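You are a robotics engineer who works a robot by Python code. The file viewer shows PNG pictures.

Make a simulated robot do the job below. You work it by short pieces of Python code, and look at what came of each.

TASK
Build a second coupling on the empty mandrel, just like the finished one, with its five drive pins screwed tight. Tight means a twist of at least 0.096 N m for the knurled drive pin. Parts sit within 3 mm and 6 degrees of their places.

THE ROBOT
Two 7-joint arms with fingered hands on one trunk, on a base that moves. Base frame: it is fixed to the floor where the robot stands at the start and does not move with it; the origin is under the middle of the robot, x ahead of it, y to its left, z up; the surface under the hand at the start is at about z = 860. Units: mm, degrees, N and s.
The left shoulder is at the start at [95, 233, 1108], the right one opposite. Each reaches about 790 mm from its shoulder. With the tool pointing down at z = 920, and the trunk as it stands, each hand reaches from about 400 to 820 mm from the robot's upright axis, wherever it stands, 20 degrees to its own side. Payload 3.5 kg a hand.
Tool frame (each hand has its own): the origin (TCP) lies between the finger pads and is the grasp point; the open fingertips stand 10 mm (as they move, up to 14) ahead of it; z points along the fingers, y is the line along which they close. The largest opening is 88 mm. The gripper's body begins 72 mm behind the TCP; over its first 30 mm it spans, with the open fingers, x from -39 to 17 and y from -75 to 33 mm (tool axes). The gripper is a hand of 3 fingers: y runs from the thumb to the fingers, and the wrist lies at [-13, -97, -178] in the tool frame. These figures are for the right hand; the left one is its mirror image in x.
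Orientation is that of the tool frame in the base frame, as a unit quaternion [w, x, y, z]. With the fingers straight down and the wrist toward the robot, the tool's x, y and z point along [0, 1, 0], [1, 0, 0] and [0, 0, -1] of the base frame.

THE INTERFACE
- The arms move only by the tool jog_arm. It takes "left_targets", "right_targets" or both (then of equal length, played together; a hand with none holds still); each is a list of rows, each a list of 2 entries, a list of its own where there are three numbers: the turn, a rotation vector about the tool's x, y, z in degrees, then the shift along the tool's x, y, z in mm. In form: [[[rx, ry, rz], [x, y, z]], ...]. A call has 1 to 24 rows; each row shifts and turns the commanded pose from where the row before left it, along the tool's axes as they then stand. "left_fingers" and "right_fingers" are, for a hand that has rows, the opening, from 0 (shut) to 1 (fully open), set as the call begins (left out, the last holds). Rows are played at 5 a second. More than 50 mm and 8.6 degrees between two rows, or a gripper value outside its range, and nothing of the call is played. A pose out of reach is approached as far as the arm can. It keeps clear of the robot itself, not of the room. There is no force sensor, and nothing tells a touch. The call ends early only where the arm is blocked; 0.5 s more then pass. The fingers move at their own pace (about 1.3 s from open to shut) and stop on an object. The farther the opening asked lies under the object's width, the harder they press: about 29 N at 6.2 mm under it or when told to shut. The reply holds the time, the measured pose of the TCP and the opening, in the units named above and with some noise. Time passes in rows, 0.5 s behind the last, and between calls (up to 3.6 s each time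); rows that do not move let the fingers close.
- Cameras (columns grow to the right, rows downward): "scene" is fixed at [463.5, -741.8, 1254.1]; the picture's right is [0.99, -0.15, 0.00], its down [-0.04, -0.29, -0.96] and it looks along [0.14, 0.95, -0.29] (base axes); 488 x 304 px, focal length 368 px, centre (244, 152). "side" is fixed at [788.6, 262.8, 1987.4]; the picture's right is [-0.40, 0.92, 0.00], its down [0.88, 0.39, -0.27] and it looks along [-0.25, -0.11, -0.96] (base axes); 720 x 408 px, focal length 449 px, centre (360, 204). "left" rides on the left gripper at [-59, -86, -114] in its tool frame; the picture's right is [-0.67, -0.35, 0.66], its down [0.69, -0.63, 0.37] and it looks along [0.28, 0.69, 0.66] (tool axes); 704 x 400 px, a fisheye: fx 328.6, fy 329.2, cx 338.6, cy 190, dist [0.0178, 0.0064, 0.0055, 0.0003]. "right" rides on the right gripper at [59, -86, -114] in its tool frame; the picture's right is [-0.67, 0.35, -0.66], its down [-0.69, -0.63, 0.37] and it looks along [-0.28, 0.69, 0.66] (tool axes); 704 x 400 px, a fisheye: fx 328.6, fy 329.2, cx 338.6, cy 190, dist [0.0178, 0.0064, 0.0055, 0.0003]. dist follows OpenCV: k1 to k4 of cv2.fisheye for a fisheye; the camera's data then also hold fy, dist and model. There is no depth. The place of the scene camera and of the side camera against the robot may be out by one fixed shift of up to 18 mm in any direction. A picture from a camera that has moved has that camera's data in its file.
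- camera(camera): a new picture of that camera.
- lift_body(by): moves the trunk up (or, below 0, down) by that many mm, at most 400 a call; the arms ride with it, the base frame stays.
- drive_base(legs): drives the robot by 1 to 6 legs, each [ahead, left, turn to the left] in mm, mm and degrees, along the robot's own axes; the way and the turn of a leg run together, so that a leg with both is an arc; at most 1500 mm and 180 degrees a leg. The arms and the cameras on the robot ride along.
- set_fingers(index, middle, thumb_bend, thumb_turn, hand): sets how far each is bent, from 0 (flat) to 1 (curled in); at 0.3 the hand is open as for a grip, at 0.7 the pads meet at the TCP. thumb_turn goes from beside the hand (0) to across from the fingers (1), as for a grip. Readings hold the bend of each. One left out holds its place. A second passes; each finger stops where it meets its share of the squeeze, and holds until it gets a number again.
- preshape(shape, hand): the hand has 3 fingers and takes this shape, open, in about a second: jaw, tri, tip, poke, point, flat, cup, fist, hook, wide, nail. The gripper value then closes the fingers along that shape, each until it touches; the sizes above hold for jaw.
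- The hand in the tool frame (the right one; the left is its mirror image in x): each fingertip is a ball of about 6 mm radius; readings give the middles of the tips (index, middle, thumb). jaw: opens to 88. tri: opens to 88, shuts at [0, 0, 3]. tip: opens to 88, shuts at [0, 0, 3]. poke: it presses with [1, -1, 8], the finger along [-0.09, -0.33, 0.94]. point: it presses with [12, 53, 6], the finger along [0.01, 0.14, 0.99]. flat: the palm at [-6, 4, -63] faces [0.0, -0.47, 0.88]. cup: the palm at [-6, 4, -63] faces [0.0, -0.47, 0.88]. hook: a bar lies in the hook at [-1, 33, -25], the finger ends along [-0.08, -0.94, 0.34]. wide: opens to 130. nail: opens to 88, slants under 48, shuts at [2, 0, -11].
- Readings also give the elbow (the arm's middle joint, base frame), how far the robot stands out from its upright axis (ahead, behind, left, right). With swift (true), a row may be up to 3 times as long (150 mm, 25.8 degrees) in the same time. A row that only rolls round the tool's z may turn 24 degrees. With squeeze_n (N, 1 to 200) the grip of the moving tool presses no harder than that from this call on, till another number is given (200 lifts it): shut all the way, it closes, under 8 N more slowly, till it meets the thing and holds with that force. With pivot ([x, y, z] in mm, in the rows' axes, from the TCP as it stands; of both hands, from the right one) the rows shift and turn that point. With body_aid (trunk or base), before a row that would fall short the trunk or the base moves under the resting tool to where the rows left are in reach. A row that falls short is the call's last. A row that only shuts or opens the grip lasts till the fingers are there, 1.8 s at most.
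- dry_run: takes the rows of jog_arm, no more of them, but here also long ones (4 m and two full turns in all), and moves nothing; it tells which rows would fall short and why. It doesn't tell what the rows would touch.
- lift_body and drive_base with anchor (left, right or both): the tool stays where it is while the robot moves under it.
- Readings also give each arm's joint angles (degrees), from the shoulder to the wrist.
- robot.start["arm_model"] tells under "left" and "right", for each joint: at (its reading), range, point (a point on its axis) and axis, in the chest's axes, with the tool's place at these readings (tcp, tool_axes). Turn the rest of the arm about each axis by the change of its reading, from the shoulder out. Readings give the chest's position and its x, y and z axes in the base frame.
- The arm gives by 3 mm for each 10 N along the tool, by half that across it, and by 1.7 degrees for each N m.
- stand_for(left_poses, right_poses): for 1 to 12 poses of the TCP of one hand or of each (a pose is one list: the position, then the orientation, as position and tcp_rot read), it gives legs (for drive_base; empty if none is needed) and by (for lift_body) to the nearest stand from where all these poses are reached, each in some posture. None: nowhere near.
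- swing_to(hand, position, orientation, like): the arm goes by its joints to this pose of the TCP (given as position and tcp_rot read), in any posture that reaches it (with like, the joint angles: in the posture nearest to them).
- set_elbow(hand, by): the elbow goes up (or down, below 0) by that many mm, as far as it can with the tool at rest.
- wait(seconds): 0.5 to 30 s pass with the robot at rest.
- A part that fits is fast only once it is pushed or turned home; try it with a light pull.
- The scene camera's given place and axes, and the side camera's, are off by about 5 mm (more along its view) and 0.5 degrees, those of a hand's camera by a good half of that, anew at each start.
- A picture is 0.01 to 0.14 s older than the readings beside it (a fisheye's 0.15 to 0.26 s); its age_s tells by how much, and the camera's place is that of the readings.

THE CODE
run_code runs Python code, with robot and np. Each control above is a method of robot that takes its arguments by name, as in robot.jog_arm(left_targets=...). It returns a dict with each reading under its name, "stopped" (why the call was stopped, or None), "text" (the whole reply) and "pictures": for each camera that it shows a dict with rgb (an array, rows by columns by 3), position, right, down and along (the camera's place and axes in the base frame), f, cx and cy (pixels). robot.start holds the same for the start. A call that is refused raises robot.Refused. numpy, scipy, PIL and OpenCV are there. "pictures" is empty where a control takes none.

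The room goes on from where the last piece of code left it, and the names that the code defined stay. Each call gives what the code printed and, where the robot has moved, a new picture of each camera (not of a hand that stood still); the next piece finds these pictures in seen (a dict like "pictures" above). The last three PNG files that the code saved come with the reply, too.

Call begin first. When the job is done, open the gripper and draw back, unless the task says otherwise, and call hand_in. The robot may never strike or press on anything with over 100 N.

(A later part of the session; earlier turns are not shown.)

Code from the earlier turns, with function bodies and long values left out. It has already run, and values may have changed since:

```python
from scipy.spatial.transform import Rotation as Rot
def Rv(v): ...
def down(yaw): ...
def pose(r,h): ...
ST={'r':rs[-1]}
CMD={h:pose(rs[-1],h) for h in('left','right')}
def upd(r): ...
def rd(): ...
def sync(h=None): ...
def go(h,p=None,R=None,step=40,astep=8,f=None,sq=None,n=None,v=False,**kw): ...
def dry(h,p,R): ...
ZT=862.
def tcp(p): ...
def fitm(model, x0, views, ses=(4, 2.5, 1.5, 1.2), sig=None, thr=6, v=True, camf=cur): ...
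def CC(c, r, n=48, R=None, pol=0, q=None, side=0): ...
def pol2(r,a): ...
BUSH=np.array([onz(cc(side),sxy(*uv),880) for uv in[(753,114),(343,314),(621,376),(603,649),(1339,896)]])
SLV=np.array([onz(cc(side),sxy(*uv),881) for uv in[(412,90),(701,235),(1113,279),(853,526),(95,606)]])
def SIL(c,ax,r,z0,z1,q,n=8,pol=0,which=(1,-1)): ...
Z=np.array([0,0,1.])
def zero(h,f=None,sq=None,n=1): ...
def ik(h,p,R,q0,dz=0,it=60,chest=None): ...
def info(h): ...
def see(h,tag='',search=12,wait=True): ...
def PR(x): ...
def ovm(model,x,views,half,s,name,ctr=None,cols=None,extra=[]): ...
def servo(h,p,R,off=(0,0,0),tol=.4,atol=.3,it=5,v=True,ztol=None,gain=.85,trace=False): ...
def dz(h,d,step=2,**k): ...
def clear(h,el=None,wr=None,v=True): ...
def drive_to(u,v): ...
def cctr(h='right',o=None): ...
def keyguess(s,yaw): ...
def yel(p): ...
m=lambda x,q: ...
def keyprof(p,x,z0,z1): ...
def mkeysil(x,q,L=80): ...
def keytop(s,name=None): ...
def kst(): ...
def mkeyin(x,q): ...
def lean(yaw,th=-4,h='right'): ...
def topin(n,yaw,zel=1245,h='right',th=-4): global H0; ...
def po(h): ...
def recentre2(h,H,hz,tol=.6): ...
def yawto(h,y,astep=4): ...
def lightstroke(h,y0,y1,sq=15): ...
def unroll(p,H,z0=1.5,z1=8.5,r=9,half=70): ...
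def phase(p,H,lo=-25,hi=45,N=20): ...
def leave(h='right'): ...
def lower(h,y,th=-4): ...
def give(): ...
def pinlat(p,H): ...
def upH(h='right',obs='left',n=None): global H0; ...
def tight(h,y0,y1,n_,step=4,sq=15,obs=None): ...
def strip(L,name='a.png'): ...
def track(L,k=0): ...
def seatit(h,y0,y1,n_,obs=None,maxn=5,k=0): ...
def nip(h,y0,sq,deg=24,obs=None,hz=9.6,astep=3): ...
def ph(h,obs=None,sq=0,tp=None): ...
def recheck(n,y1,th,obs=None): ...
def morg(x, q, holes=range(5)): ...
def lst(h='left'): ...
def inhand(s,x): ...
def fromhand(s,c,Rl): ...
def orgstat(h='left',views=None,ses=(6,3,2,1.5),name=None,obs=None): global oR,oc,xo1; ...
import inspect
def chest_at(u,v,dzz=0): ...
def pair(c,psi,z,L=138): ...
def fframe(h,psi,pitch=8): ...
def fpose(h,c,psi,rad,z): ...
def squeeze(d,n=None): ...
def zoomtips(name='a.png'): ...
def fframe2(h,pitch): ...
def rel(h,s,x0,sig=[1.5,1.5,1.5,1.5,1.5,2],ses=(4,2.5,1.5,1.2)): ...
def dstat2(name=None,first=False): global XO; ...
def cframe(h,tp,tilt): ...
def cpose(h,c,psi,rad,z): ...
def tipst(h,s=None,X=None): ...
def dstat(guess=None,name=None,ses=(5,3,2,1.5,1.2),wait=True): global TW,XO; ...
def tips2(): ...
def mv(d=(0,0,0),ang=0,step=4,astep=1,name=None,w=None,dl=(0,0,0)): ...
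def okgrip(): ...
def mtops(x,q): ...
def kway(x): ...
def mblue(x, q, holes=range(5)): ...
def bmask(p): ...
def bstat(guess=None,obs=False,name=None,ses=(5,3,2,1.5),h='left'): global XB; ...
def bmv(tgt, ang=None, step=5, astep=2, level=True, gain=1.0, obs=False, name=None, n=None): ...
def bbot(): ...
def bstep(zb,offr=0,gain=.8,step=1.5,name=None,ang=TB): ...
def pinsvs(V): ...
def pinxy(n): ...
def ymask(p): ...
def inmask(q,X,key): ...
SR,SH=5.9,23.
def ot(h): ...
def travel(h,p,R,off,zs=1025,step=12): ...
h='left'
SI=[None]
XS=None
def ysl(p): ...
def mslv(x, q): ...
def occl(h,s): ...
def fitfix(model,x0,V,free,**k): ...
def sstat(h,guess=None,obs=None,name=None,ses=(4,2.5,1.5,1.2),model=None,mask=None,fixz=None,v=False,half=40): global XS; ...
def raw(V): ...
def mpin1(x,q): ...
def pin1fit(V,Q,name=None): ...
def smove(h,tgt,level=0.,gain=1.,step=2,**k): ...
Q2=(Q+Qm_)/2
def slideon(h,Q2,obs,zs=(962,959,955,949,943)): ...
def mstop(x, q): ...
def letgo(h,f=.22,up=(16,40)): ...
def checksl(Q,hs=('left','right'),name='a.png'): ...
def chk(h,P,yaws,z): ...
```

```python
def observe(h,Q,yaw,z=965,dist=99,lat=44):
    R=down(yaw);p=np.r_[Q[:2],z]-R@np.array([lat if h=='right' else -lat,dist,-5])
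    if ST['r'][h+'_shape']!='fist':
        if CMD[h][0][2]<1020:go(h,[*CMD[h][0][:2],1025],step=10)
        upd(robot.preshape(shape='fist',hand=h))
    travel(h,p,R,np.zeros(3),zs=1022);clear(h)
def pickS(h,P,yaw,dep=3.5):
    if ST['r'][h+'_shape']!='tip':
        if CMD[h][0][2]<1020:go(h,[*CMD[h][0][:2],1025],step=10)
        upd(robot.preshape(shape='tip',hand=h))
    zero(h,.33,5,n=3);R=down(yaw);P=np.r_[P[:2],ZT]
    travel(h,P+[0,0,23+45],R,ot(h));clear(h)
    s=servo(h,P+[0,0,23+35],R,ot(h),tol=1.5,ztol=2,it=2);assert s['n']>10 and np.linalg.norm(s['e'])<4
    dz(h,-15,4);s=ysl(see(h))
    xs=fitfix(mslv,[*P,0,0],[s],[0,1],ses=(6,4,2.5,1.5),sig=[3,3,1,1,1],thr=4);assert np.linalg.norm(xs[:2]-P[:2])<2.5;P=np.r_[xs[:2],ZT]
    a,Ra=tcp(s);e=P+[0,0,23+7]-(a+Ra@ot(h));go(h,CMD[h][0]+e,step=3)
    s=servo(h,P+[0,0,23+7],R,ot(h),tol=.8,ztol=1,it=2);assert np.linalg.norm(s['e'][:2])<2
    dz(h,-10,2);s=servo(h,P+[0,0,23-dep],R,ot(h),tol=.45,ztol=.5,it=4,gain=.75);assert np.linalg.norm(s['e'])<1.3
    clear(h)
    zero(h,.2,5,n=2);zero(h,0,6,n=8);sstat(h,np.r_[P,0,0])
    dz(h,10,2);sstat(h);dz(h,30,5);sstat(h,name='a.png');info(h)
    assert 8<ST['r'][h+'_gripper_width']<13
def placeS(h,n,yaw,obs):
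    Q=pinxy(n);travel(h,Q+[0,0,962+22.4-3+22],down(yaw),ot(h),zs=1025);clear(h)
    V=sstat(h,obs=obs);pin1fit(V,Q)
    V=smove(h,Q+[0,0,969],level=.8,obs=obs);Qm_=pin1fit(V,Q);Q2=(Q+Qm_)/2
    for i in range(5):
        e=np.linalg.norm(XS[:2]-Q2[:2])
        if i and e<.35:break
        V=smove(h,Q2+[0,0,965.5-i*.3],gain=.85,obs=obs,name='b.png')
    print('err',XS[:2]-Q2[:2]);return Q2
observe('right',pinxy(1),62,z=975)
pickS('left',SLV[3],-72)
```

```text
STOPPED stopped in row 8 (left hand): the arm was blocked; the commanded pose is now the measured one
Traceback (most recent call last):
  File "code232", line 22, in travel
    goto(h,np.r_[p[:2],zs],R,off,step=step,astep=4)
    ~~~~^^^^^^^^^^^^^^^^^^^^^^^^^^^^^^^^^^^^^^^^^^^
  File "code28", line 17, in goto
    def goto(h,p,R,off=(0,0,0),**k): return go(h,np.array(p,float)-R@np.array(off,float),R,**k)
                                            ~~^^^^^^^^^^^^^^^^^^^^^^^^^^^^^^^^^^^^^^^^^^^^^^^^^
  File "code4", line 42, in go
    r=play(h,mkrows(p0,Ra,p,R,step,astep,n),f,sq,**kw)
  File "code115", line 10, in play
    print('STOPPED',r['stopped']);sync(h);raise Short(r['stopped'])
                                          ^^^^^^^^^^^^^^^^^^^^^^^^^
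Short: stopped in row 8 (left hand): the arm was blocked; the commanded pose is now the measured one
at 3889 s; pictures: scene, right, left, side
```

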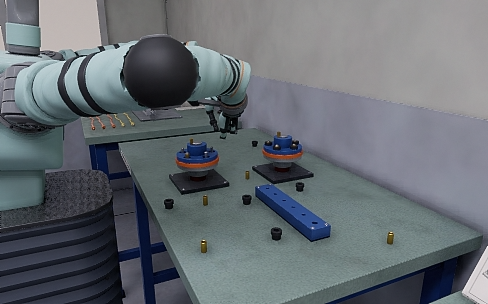

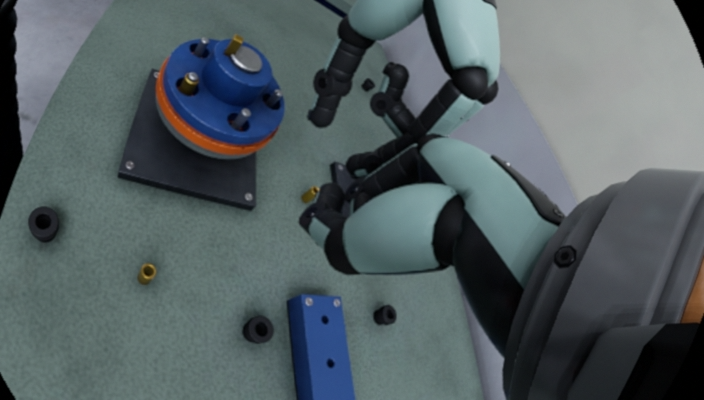

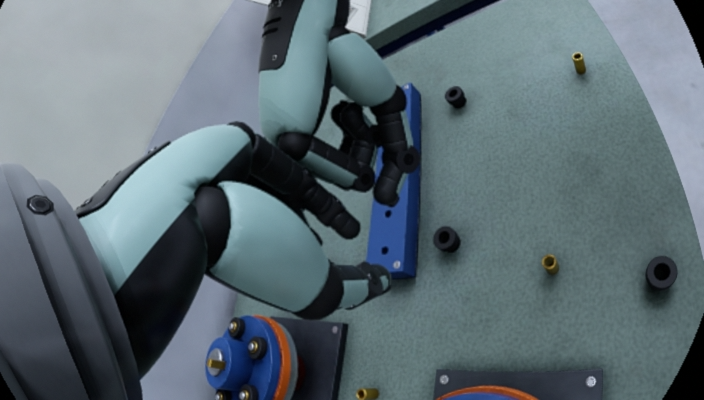

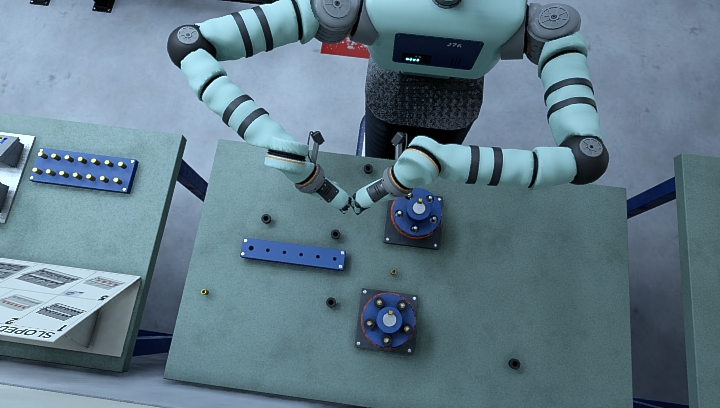

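```python
rd();sync();info('left');info('right');print(CMD['left'][0],CMD['right'][0])
go('right',CMD['right'][0]+pol2(-50,85),step=6);rd();sync();info('left');info('right');print(CMD['left'][0],CMD['right'][0])
def hpts(h,p,R,shape=None):
    m=np.array([1 if h=='right' else -1,1,1]);shape=shape or ST['r'][h+'_shape']
    P_=[([0,10,-25],28),([0,10,-60],32),([0,-35,-85],42),([-5,-65,-125],45),([-13,-97,-178],52),([59,-86,-114],25)]
    if shape!='fist':P_+=[([0,22,-5],20),([0,-22,-5],20),([0,32,-35],22),([0,-35,-35],22)]
    else:P_+=[([17,16,-18],14)]
    return np.array([p+R@(np.array(c)*m) for c,r in P_]),np.array([r for c,r in P_])
def hgap(h,p1,R1,n=16):
    o='left' if h=='right' else 'right';B_,rb=hpts(o,*pose(ST['r'],o));p0,Ra=CMD[h];w=Rot.from_matrix(R1@Ra.T).as_rotvec(degrees=True);g=[]
    for t in np.linspace(0,1,n):
        A_,ra=hpts(h,p0+(p1-p0)*t,Rv(w*t)@Ra);g.append((np.linalg.norm(A_[:,None]-B_[None],axis=2)-ra[:,None]-rb[None]).min())
    return min(g[1:]),g[0]
def safego(h,p,R,off,**k):
    p1=np.array(p,float)-R@off;g,g0=hgap(h,p1,R);assert g>min(12,g0),('hands too near',g)
    t=dry(h,p1,R);assert 'short' not in t,t
    go(h,p1,R,**k)
def travel(h,p,R,off,zs=1025,step=12):
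    c=cctr(h,off);p=np.array(p,float)
    if c[2]<zs-2:safego(h,c+[0,0,zs-c[2]],CMD[h][1],off,step=10)
    safego(h,np.r_[p[:2],zs],R,off,step=step,astep=4)
    if p[2]<zs:safego(h,p,R,off,step=10)
print(hgap('right',*CMD['right']))
```

```text
left w 11.5 tips [[0.2, 12.2, 4.1], [7.2, -3.1, -40.1], [-0.4, -13.7, 3.1]] q [102.7, 33.8, -75.0, 100.9, 91.9, -64.4, 58.8] elbow [351.9, 499.0, 1224.5]
right w 80.8 tips [[5.4, -5.6, -48.3], [-8.3, -5.7, -48.2], [16.9, 15.6, -15.8]] q [85.4, 83.0, -74.1, 120.1, 115.9, -49.3, 9.2] elbow [434.2, -268.2, 1221.4]
[ 545.8  155.6 1046.4] [ 560.2  103.8 1019.6]
left w 12.6 tips [[-0.5, 12.1, 3.5], [7.2, -3.1, -40.1], [-0.4, -13.7, 3.1]] q [103.0, 33.6, -75.1, 100.8, 92.3, -64.7, 58.7] elbow [353.3, 497.3, 1227.4]
right w 80.8 tips [[5.4, -5.6, -48.3], [-8.3, -5.7, -48.2], [16.9, 15.6, -15.8]] q [81.6, 91.5, -72.0, 121.9, 123.6, -50.4, -0.6] elbow [395.9, -295.5, 1231.3]
[ 544.9  155.  1046.6] [ 557.2   56.3 1021.4]
(np.float64(20.1136243209005), np.float64(20.1136243209005))
at 3892 s; pictures: scene, right, side
```

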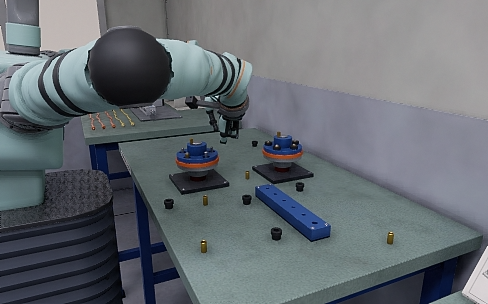

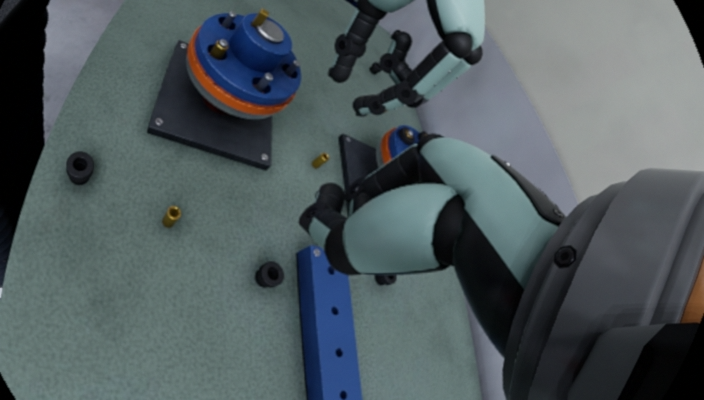

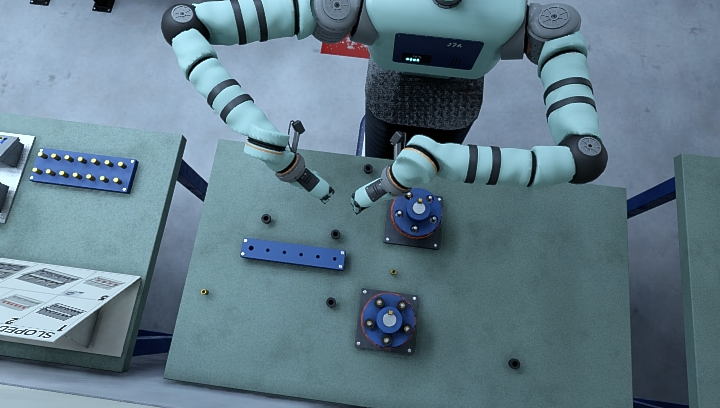

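```python
pickS('left',SLV[3],-72)
```

```text
left elbow [ 349.9  493.2 1113.1] clear [(66, 'cam', 'hubpins'), (70, 'cam', 'blue'), (76, 'cam', 'mandrel'), (89, 'cam', 'key')]
servo left 2 e [-0.76 -0.61  0.11] w [-0.19 -0.08 -0.32] n 93
fit [632.67 270.65] n 53 med 0.34 sd [0.08 0.07]
servo left 2 e [-0.97 -0.09 -0.  ] w [ 0.28  0.18 -0.28] n 65
servo left 2 e [ 0.21 -0.05 -0.02] w [-0.13  0.18  0.04] n 60
left elbow [ 348.9  483.5 1084.6] clear [(26, 'cam', 'hubpins'), (42, 'cam', 'blue'), (54, 'cam', 'mandrel'), (75, 'cam', 'key')]
t 3916.8 part [633.75 270.78 858.94   1.51  -1.22] in hand [ 0.96  0.31 22.51] [-1.39  1.02] give [-1.21 -0.4  -2.3 ] w 7.6 n 63
t 3918.6 part [633.23 271.02 869.11   1.02  -1.37] in hand [ 1.02  0.4  22.51] [-1.4   0.46] give [-0.62 -0.7  -2.47] w 7.6 n 66
t 3920.9 part [632.94 270.52 899.44   0.43  -0.3 ] in hand [ 0.22  0.24 22.51] [-0.2   0.21] give [-1.14 -0.28 -2.8 ] w 6.9 n 91
left w 6.9 tips [[-1.6, 9.2, 2.7], [7.3, -2.6, -49.5], [-1.1, -10.8, 2.3]] q [81.7, 25.7, -62.0, 60.2, 121.1, -74.3, -25.5] elbow [351.8, 492.6, 1105.8]
Traceback (most recent call last):
  File "code241", line 2, in <module>
    pickS('left',SLV[3],-72)
    ~~~~~^^^^^^^^^^^^^^^^^^^
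  File "code239", line 23, in pickS
    assert 8<ST['r'][h+'_gripper_width']<13
           ^^^^^^^^^^^^^^^^^^^^^^^^^^^^^^^^
AssertionError
at 3921 s; pictures: scene, left, side, a.png
```

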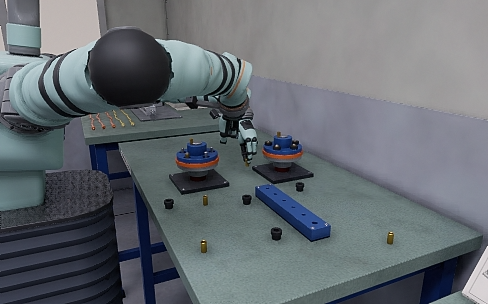

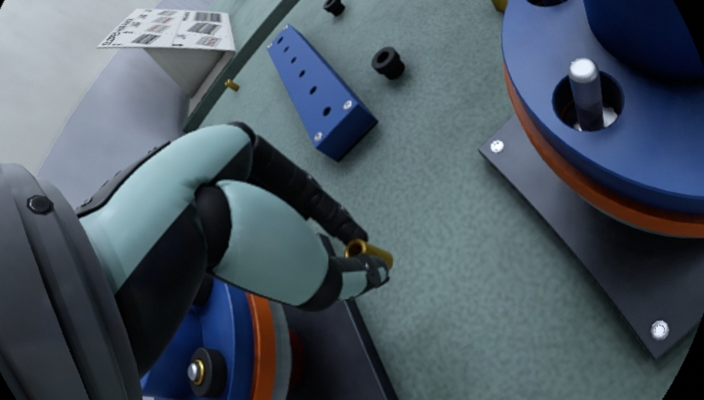

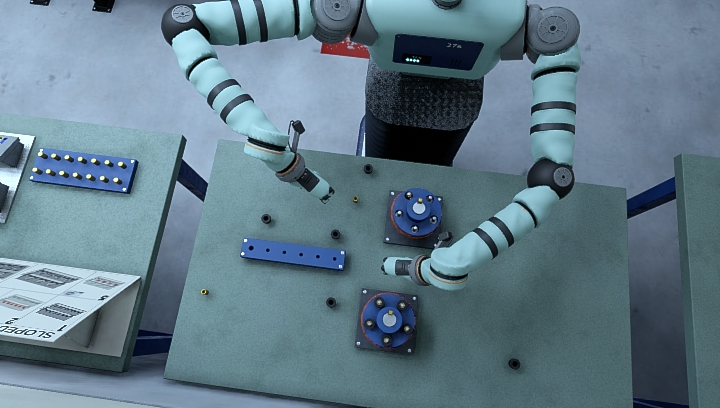

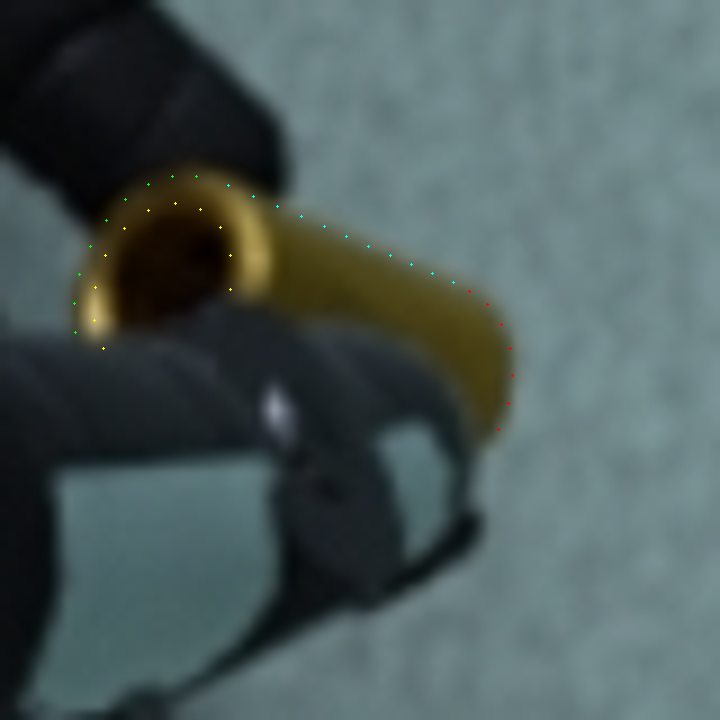

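```python
src=inspect.getsource(pickS).replace("assert 8<","assert 5.5<");exec(src)
h='left';sstat(h);dz(h,125,10);sstat(h)
observe('right',pinxy(1),62,z=975)
Q2=placeS(h,1,-72,'right')
ok=slideon(h,Q2,'right');print(ok)
```

```text
t 3921.4 part [632.97 270.53 899.38   0.7   -0.25] in hand [ 0.22  0.22 22.51] [-0.25  0.5 ] give [-1.18 -0.28 -2.74] w 6.9 n 92
t 3924.9 part [ 631.75  272.45 1022.74    1.1    -0.63] in hand [ 0.89  0.31 22.51] [-0.83  0.72] give [ 0.67 -2.07 -1.1 ] w 7.4 n 168
right elbow [ 477.9 -208.9 1207.3] clear [(135, 'cam', 'hubpins'), (144, 'cam', 'blue'), (144, 'cam', 'key'), (152, 'cam', 'mandrel')]
left elbow [ 305.3  576.1 1154.9] clear [(122, 'cam', 'key'), (129, 'cam', 'blue'), (129, 'cam', 'mandrel'), (135, 'cam', 'hubpins')]
t 3933.1 part [529.78 278.28 985.98   0.25  -0.63] in hand [ 0.85 -0.12 21.74] [-0.55  0.35] give [-0.03 -0.81 -1.32] w 7.4 n 114
   pin [528.61 277.16] vs [-0.1   0.03]
t 3935.6 part [529.83 276.1  968.85   0.41  -0.38] in hand [ 1.04 -0.04 21.86] [-0.96  0.7 ] give [-0.95  0.18 -1.29] w 7.4 n 107
   pin [528.78 277.13] vs [ 0.07 -0.  ]
t 3936.9 part [528.07 277.93 965.     0.85   0.32] in hand [ 0.85 -0.31 21.92] [-0.44  1.33] give [-0.38 -0.58 -0.85] w 7.4 n 105
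t 3938.1 part [528.63 277.16 964.98   0.85   0.  ] in hand [ 0.98 -0.21 21.96] [-0.74  1.24] give [-0.22 -0.55 -0.68] w 7.4 n 104
err [-0.11  0.03]
t 3939.5 part [528.93 277.6  963.25   0.6   -0.23] in hand [ 1.03 -0.12 21.92] [-0.89  0.92] give [-0.38 -1.09 -1.88] w 7.4 n 105
t 3940.9 part [528.89 277.56 958.9    1.71  -1.58] in hand [ 1.54 -0.38 21.8 ] [-2.52  1.55] give [-0.05 -0.91 -1.67] w 7.4 n 103
t 3942.4 part [528.26 277.74 954.68   0.24   5.62] in hand [-0.63 -0.66 21.78] [4.79 2.41] give [-1.62 -1.68 -1.31] w 7.4 n 103
HELD UP
False
at 3942 s; pictures: scene, right, left, side, b.png
```

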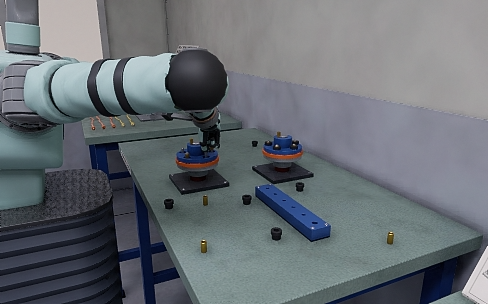

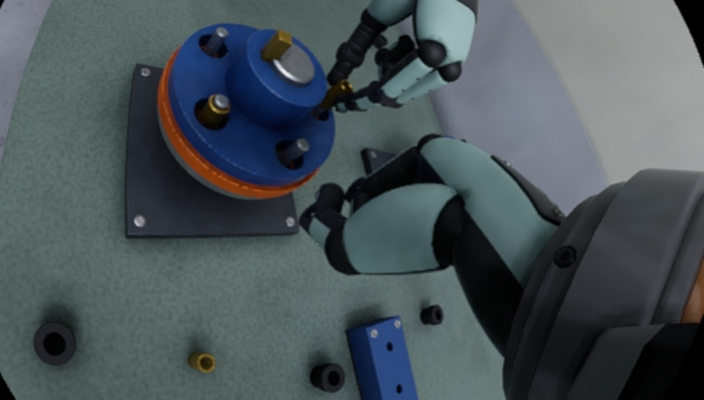

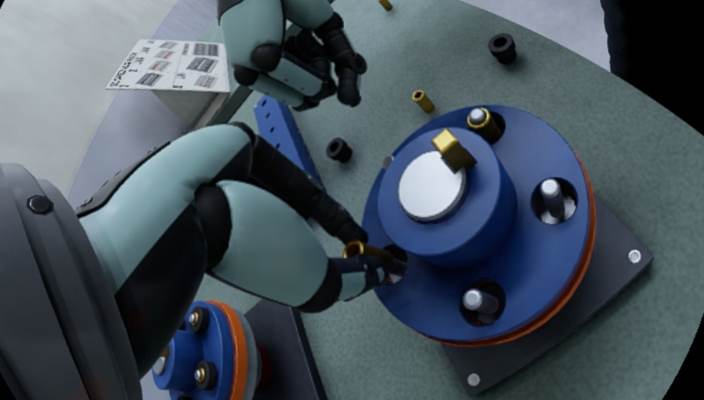

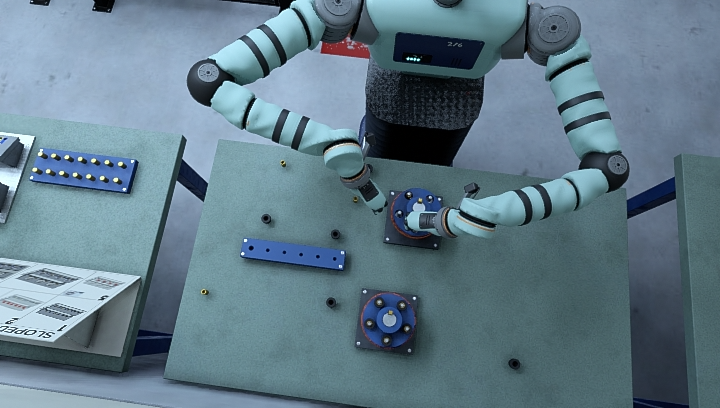

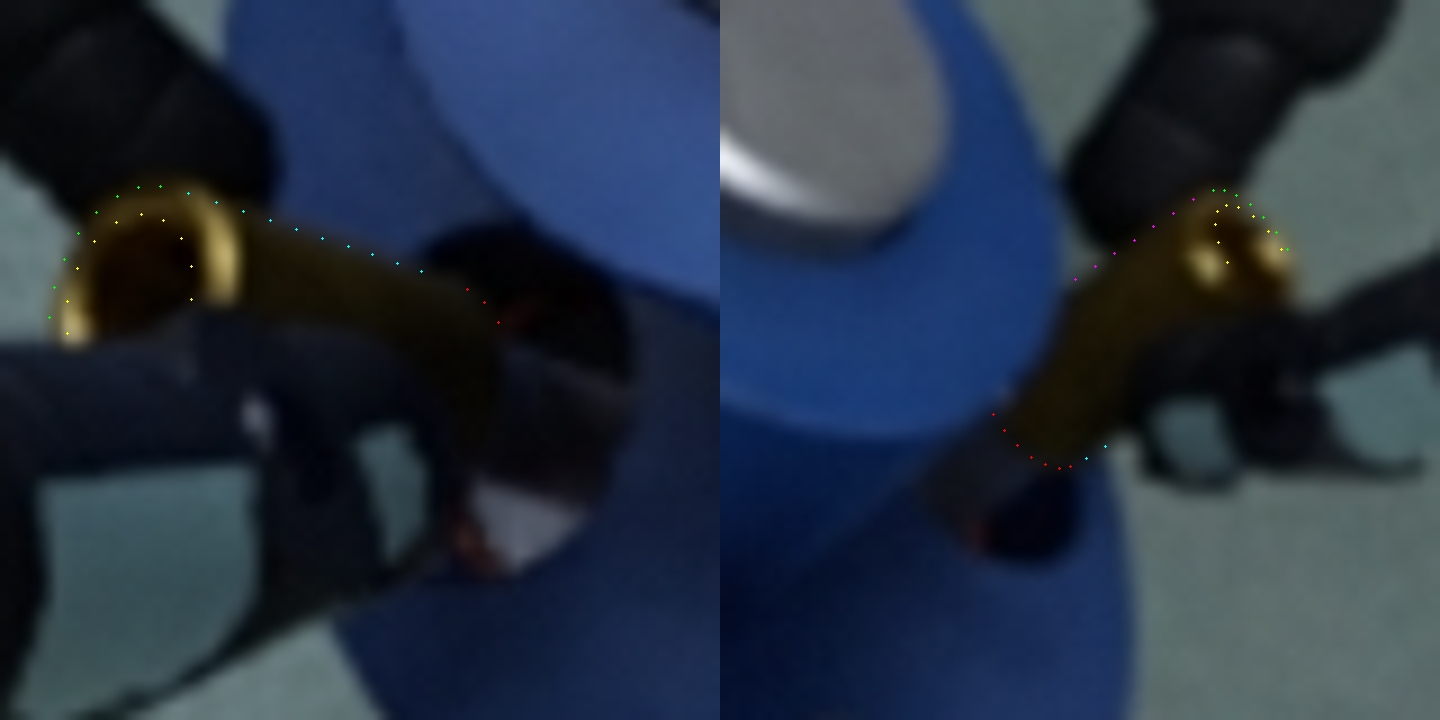

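```python
def slideon(h,Q2,obs,zs=(962,959,955,950,944)):
    for z in zs:
        if z>XS[2]-1:continue
        z0=SI[0][0][2];ref=XS[:3]+(17 if XS[2]<960.5 else 0)*PR(XS)[:,2];e=(Q2-ref)[:2]
        V=smove(h,np.r_[XS[:2]+e*.55,z],step=1.2 if z>954 else 2,obs=obs,name='b.png')
        if XS[2]-z>2.2 or np.hypot(*XS[3:5])>7 or abs(SI[0][0][2]-z0)>1.3:print('HELD UP');return False
    return True
ok=slideon(h,Q2,'right',zs=(953,949,944));print(ok)
if ok:
    dz(h,-(XS[2]-940),1.2);letgo(h);checksl(Q2)
```

```text
t 3943.4 part [528.41 277.7  952.9    2.54   2.02] in hand [ 0.47 -0.95 21.98] [0.66 3.46] give [-1.47 -1.32 -1.42] w 7.5 n 103
t 3944.8 part [529.25 276.76 948.24  -0.75  -1.86] in hand [ 1.3   0.26 22.28] [-2.03 -0.87] give [-1.3  -1.17 -0.96] w 5.4 n 99
t 3946.0 part [528.98 276.3  946.62  -1.46  -1.28] in hand [ 0.79  0.02 21.99] [-1.25 -1.36] give [-1.56 -0.56 -3.28] w 6.3 n 97
HELD UP
False
at 3946 s; pictures: scene, left, side, b.png
```

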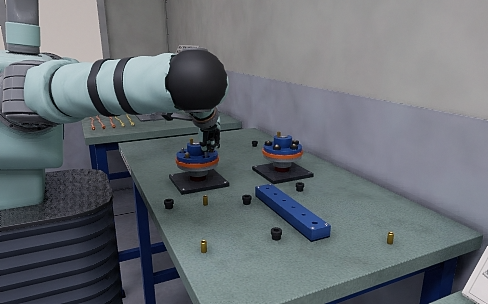

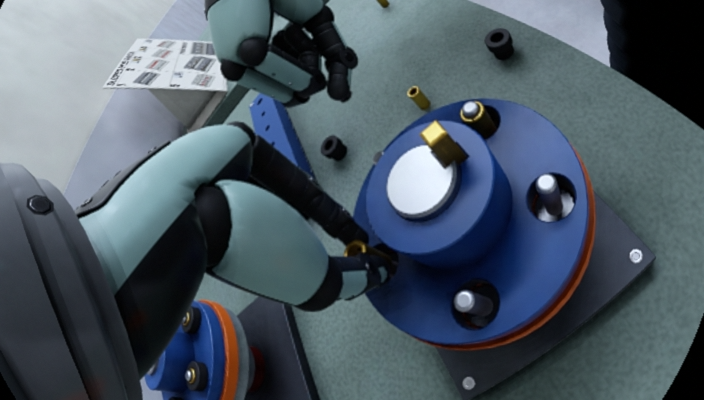

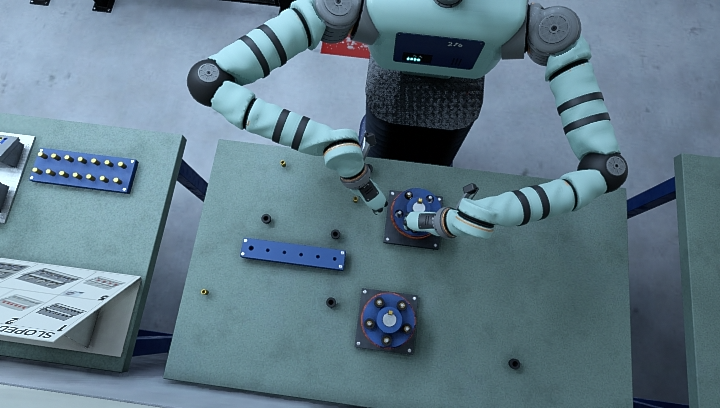

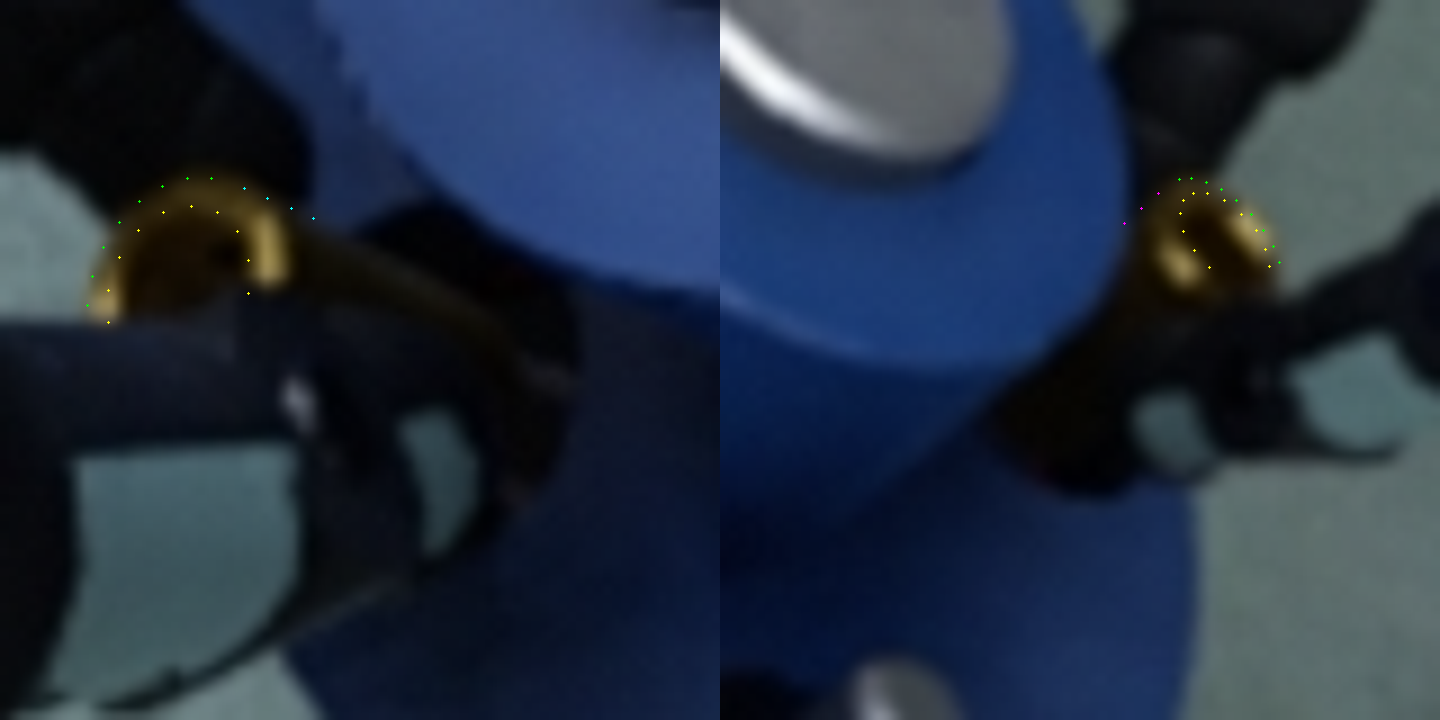

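```python
dz(h,1,1);letgo(h)
def mstop(x,q):  # top centre of a seated sleeve: bright rim, near side
    c=np.array(x[:3]);m=[CC(c-.5*Z,SR,24,q=q,side=1,pol=-1)]+SIL(c,Z,SR,-8,-1.5,q,6,pol=-1)
    return [(X,T_,pl,vis&inmask(q,X,'ym')) for X,T_,pl,vis in m]
checksl(Q2);checksl(pinxy(4),name='b.png')
```

```text
fit [528.92 277.21 958.36] n 35 med 0.3 sd [0.12 0.08 0.14]
fit [458.04 232.64 958.28] n 37 med 0.22 sd [0.09 0.08 0.11]
at 3953 s; pictures: scene, left, side, a.png, b.png
```

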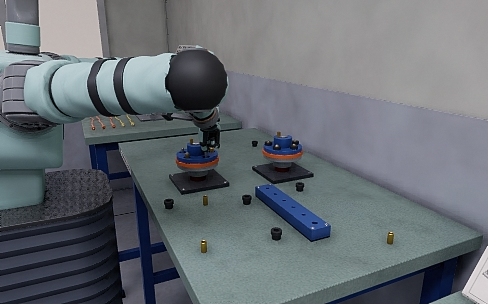

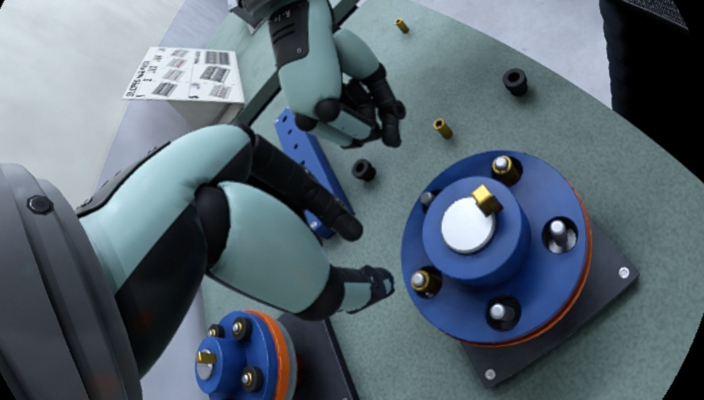

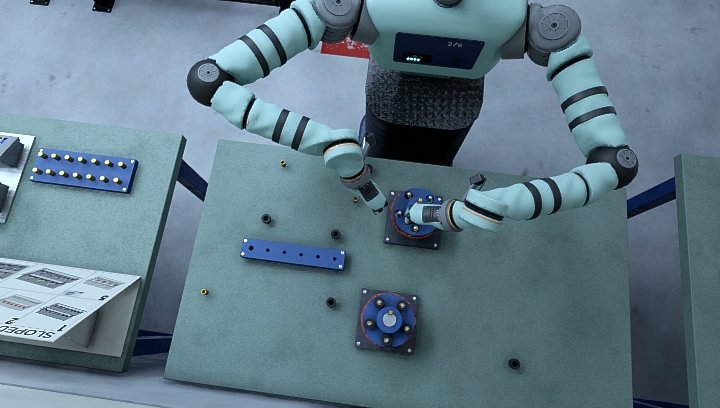

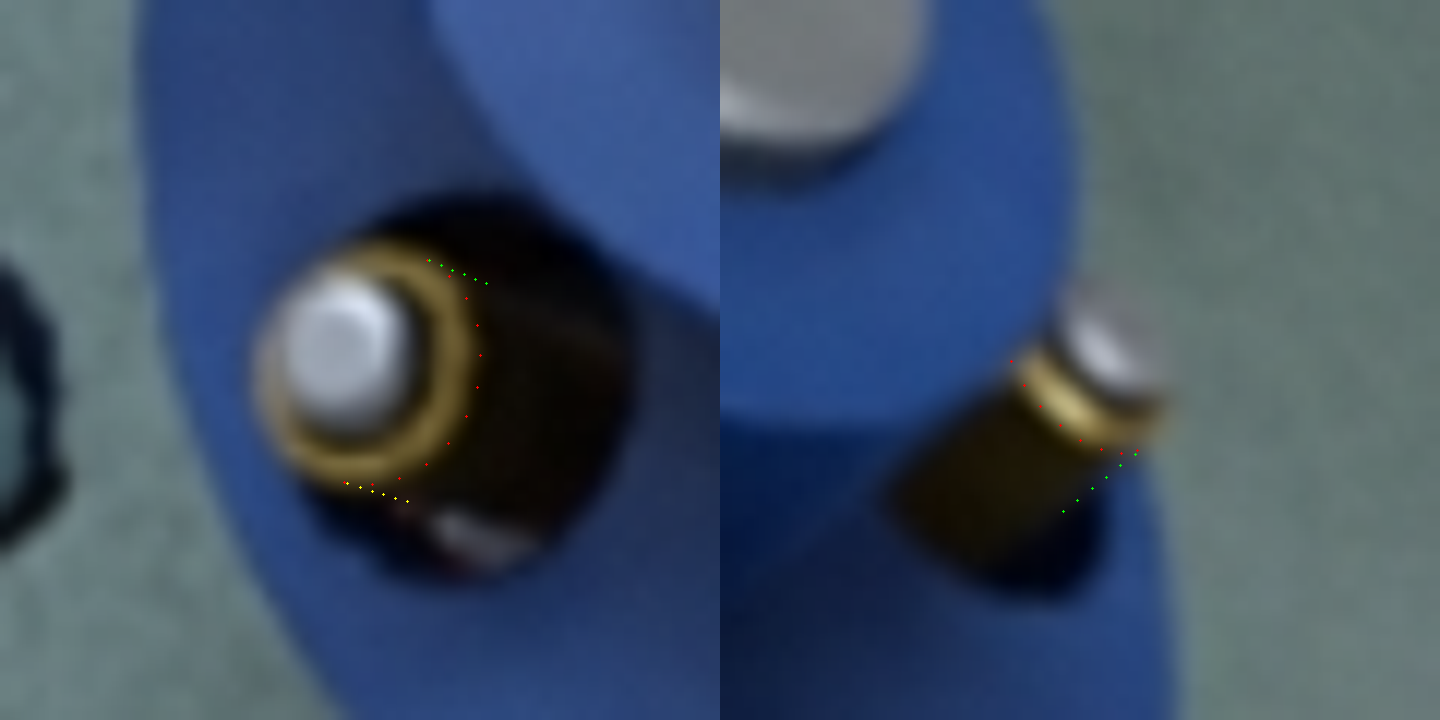

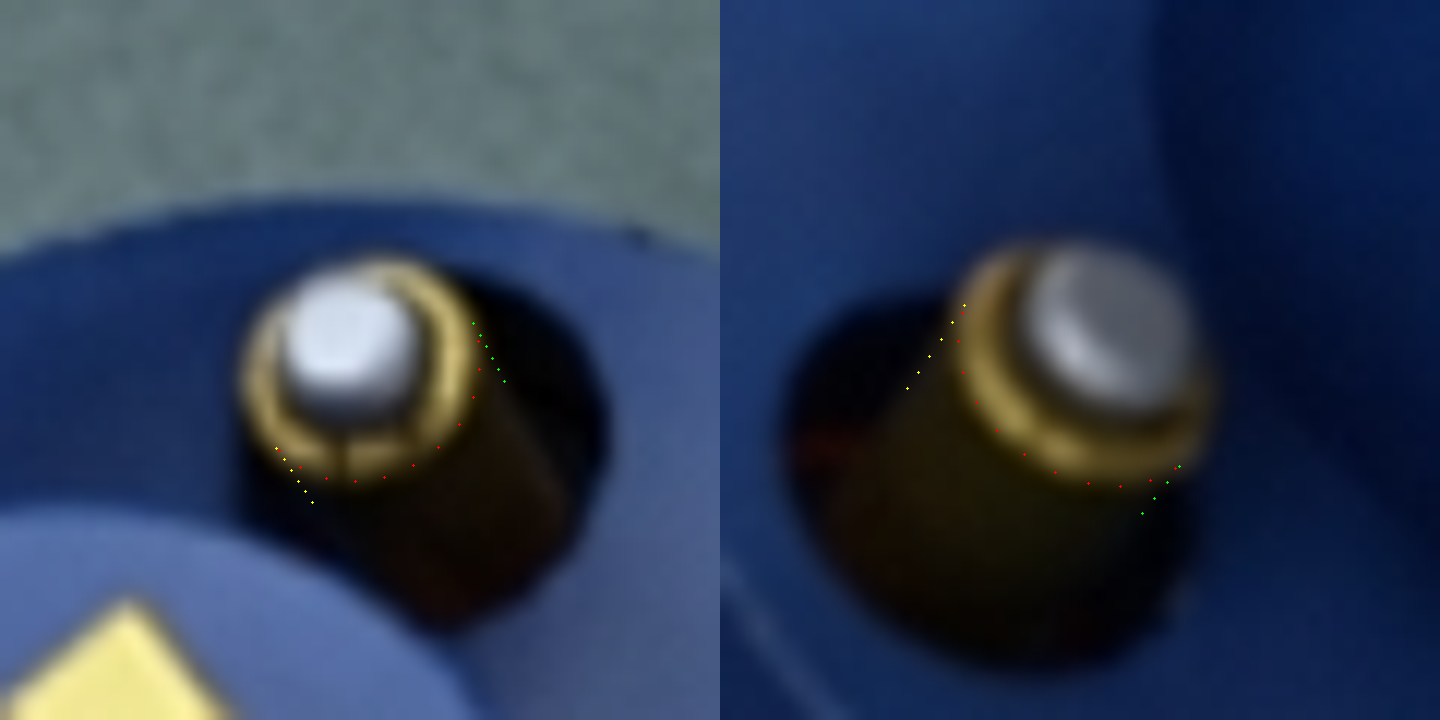

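```python
safego('left',CMD['left'][0]+[-20,110,25],CMD['left'][1],np.zeros(3),step=12);dz('right',55,10)
drive_to(45,40)
chk('left',SLV[1],[-20,-40,-60,-80],878);chk('left',pinxy(2),[-20,-4,10],965);chk('left',pinxy(4),[-40],965)
chk('right',SLV[0],[-20,10,30,50,70],878);chk('right',SLV[1],[10,30,50,70],878)
chk('right',pinxy(5),[32],965);chk('right',pinxy(3),[68],965);chk('right',pinxy(1),[85,104],965)
for B_ in BUSH[:4]:chk('right',B_,[10,30,50,70],872)
for B_ in BUSH[[0,2]]:chk('left',B_,[-20,-40,-60],872)
print(CMD['left'][0],CMD['right'][0])
```

```text
None [45.97 39.96] [33.0, 51.2, 16.3] [45.6, 54.6, 1158.8]
left [498. 109.] [(-20, 42, -76, 1086), (-40, 45, -61, 1090), (-60, 52, -54, 1092), (-80, 49, -65, 1074)]
left [489. 310.] [(-20, 30, -64, 1159), (-4, 27, -77, 1154), (10, 27, -91, 1150)]
left [458. 233.] [(-40, 27, -63, 1151)]
right [ 484. -107.] [(-20, 4, -119, 1104), (10, 3, -86, 1104), (30, 7, -66, 1105), (50, 13, -52, 1110), (70, 20, -52, 1105)]
right [498. 109.] [(10, 26, -106, 1100), (30, 24, -89, 1086), (50, 26, -71, 1087), (70, 30, -57, 1095)]
right [510. 229.] [(32, 43, -85, 1182)]
right [445. 283.] [(68, 45, -65, 1169)]
right [529. 277.] [(85, 51, -61, 1147), (104, 44, -77, 1115)]
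right [408. 106.] [(10, 13, -131, 1055), (30, 10, -112, 1034), (50, 10, -90, 1038), (70, 14, -72, 1049)]
right [637. -80.] [(10, 37, -62, 1150), (30, 40, -46, 1149), (50, 47, -39, 1146), (70, 46, -54, 1108)]
right [603. 100.] [(10, 45, -84, 1117), (30, 45, -69, 1107), (50, 48, -54, 1106), (70, 55, -50, 1102)]
right [761. 160.] [(10, 15, -55, 1108), (30, 16, -50, 1105), (50, -1, -54, 1109), (70, -1, -65, 1102)]
left [408. 106.] [(-20, 23, -91, 1058), (-40, 25, -73, 1065), (-60, 30, -59, 1078)]
left [603. 100.] [(-20, 39, -60, 1100), (-40, 39, -52, 1096), (-60, 35, -60, 1083)]
[ 465.   299.9 1047.9] [ 477.1   79.  1024.9]
at 3959 s; pictures: scene, right, left, side
```

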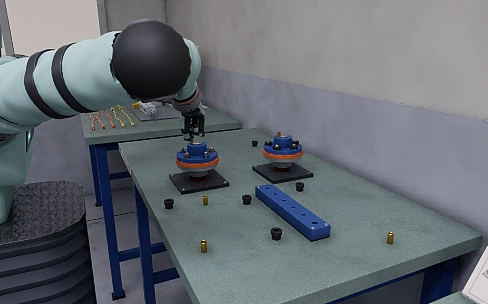

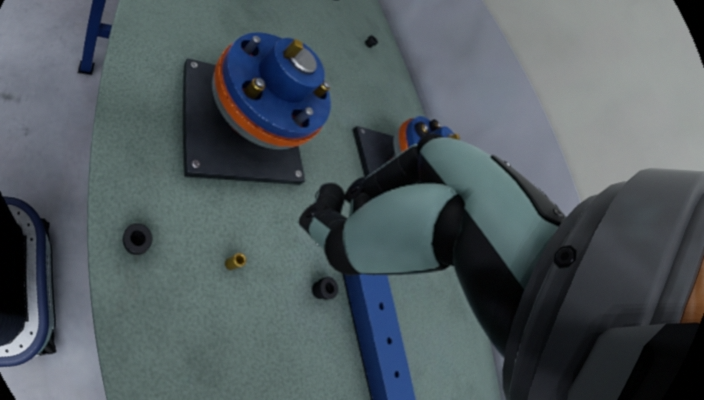

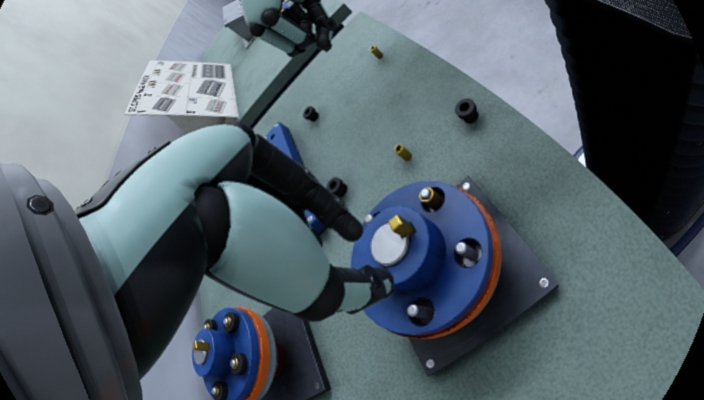

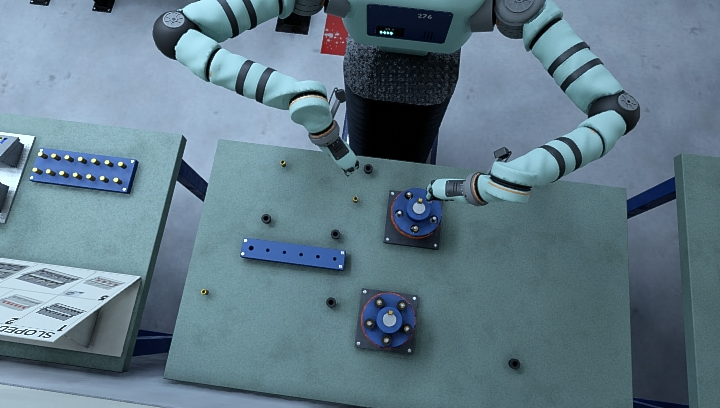

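```python
def ot(h): return np.array([.2,0,3]) if h=='right' else np.array([-.8,0,3])
def pickS(h,P,yaw,dep=3.5,sq=4.5):
    if ST['r'][h+'_shape']!='tip':
        if CMD[h][0][2]<1020:go(h,[*CMD[h][0][:2],1025],step=10)
        upd(robot.preshape(shape='tip',hand=h))
    zero(h,.33,5,n=3);R=down(yaw);P=np.r_[P[:2],ZT]
    travel(h,P+[0,0,23+45],R,ot(h));assert clear(h)>25
    s=servo(h,P+[0,0,23+35],R,ot(h),tol=1.5,ztol=2,it=2);assert s['n']>10 and np.linalg.norm(s['e'])<4
    dz(h,-15,4);s=ysl(see(h))
    xs=fitfix(mslv,[*P,0,0],[s],[0,1],ses=(6,4,2.5,1.5),sig=[3,3,1,1,1],thr=4);assert np.linalg.norm(xs[:2]-P[:2])<2.5;P=np.r_[xs[:2],ZT]
    ovm(mslv,xs,raw([s]),30,12,'c.png',ctr=P+[0,0,12])
    a,Ra=tcp(s);e=P+[0,0,23+7]-(a+Ra@ot(h));go(h,CMD[h][0]+e,step=3)
    s=servo(h,P+[0,0,23+7],R,ot(h),tol=.8,ztol=1,it=2);assert np.linalg.norm(s['e'][:2])<2
    dz(h,-10,2);s=servo(h,P+[0,0,23-dep],R,ot(h),tol=.45,ztol=.5,it=4,gain=.75);assert np.linalg.norm(s['e'])<1.3
    clear(h)
    zero(h,.2,sq,n=2);zero(h,0,sq,n=8);sstat(h,np.r_[P,0,0])
    dz(h,10,2);sstat(h);dz(h,30,5);sstat(h,name='a.png');info(h)
    assert 5.5<ST['r'][h+'_gripper_width']<13
travel('right',[540,-90,1025],down(62),np.zeros(3))
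pickS('left',SLV[1],-25)
```

```text
left elbow [ 313.2  425.2 1157.7] clear [(100, 'fore', 'key'), (111, 'fore', 'blue'), (113, 'fore', 'hubpins'), (114, 'fore', 'mandrel')]
servo left 2 e [ 0.38  0.29 -0.7 ] w [-0.08  0.17 -0.06] n 177
fit [498.61 108.93] n 53 med 0.26 sd [0.08 0.06]
servo left 1 e [-0.05  0.51 -0.02] w [-0.08  0.17 -0.08] n 148
servo left 3 e [ 0.21 -0.29 -0.37] w [-0.08  0.17 -0.08] n 141
left elbow [ 308.   421.9 1123. ] clear [(66, 'fore', 'key'), (71, 'fore', 'hubpins'), (74, 'fore', 'blue'), (79, 'fore', 'mandrel')]
t 3993.2 part [498.14 108.82 858.94   0.67  -0.8 ] in hand [-1.18 -0.27 23.49] [-0.8 -0.3] give [-1.16  1.2  -1.55] w 0.7 n 149
t 3995.1 part [498.37 107.65 869.18   1.07   0.64] in hand [-1.97 -0.46 23.49] [-0.56  1.16] give [-1.9   1.73 -1.79] w 1.6 n 158
t 3997.1 part [497.17 108.37 896.99   1.39   1.52] in hand [-1.75 -0.78 23.49] [-0.49  2.07] give [-0.91  1.35  0.4 ] w 2.5 n 181
left w 2.5 tips [[-1.5, 9.3, 4.3], [7.4, -3.2, -44.6], [-0.8, -10.2, 3.0]] q [89.6, 32.1, -82.1, 104.3, 70.5, -69.2, 80.5] elbow [310.9, 427.8, 1150.3]
Traceback (most recent call last):
  File "code246", line 21, in <module>
    pickS('left',SLV[1],-25)
    ~~~~~^^^^^^^^^^^^^^^^^^^
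  File "code246", line 19, in pickS
    assert 5.5<ST['r'][h+'_gripper_width']<13
           ^^^^^^^^^^^^^^^^^^^^^^^^^^^^^^^^^^
AssertionError
at 3997 s; pictures: scene, right, left, side, c.png, a.png
```

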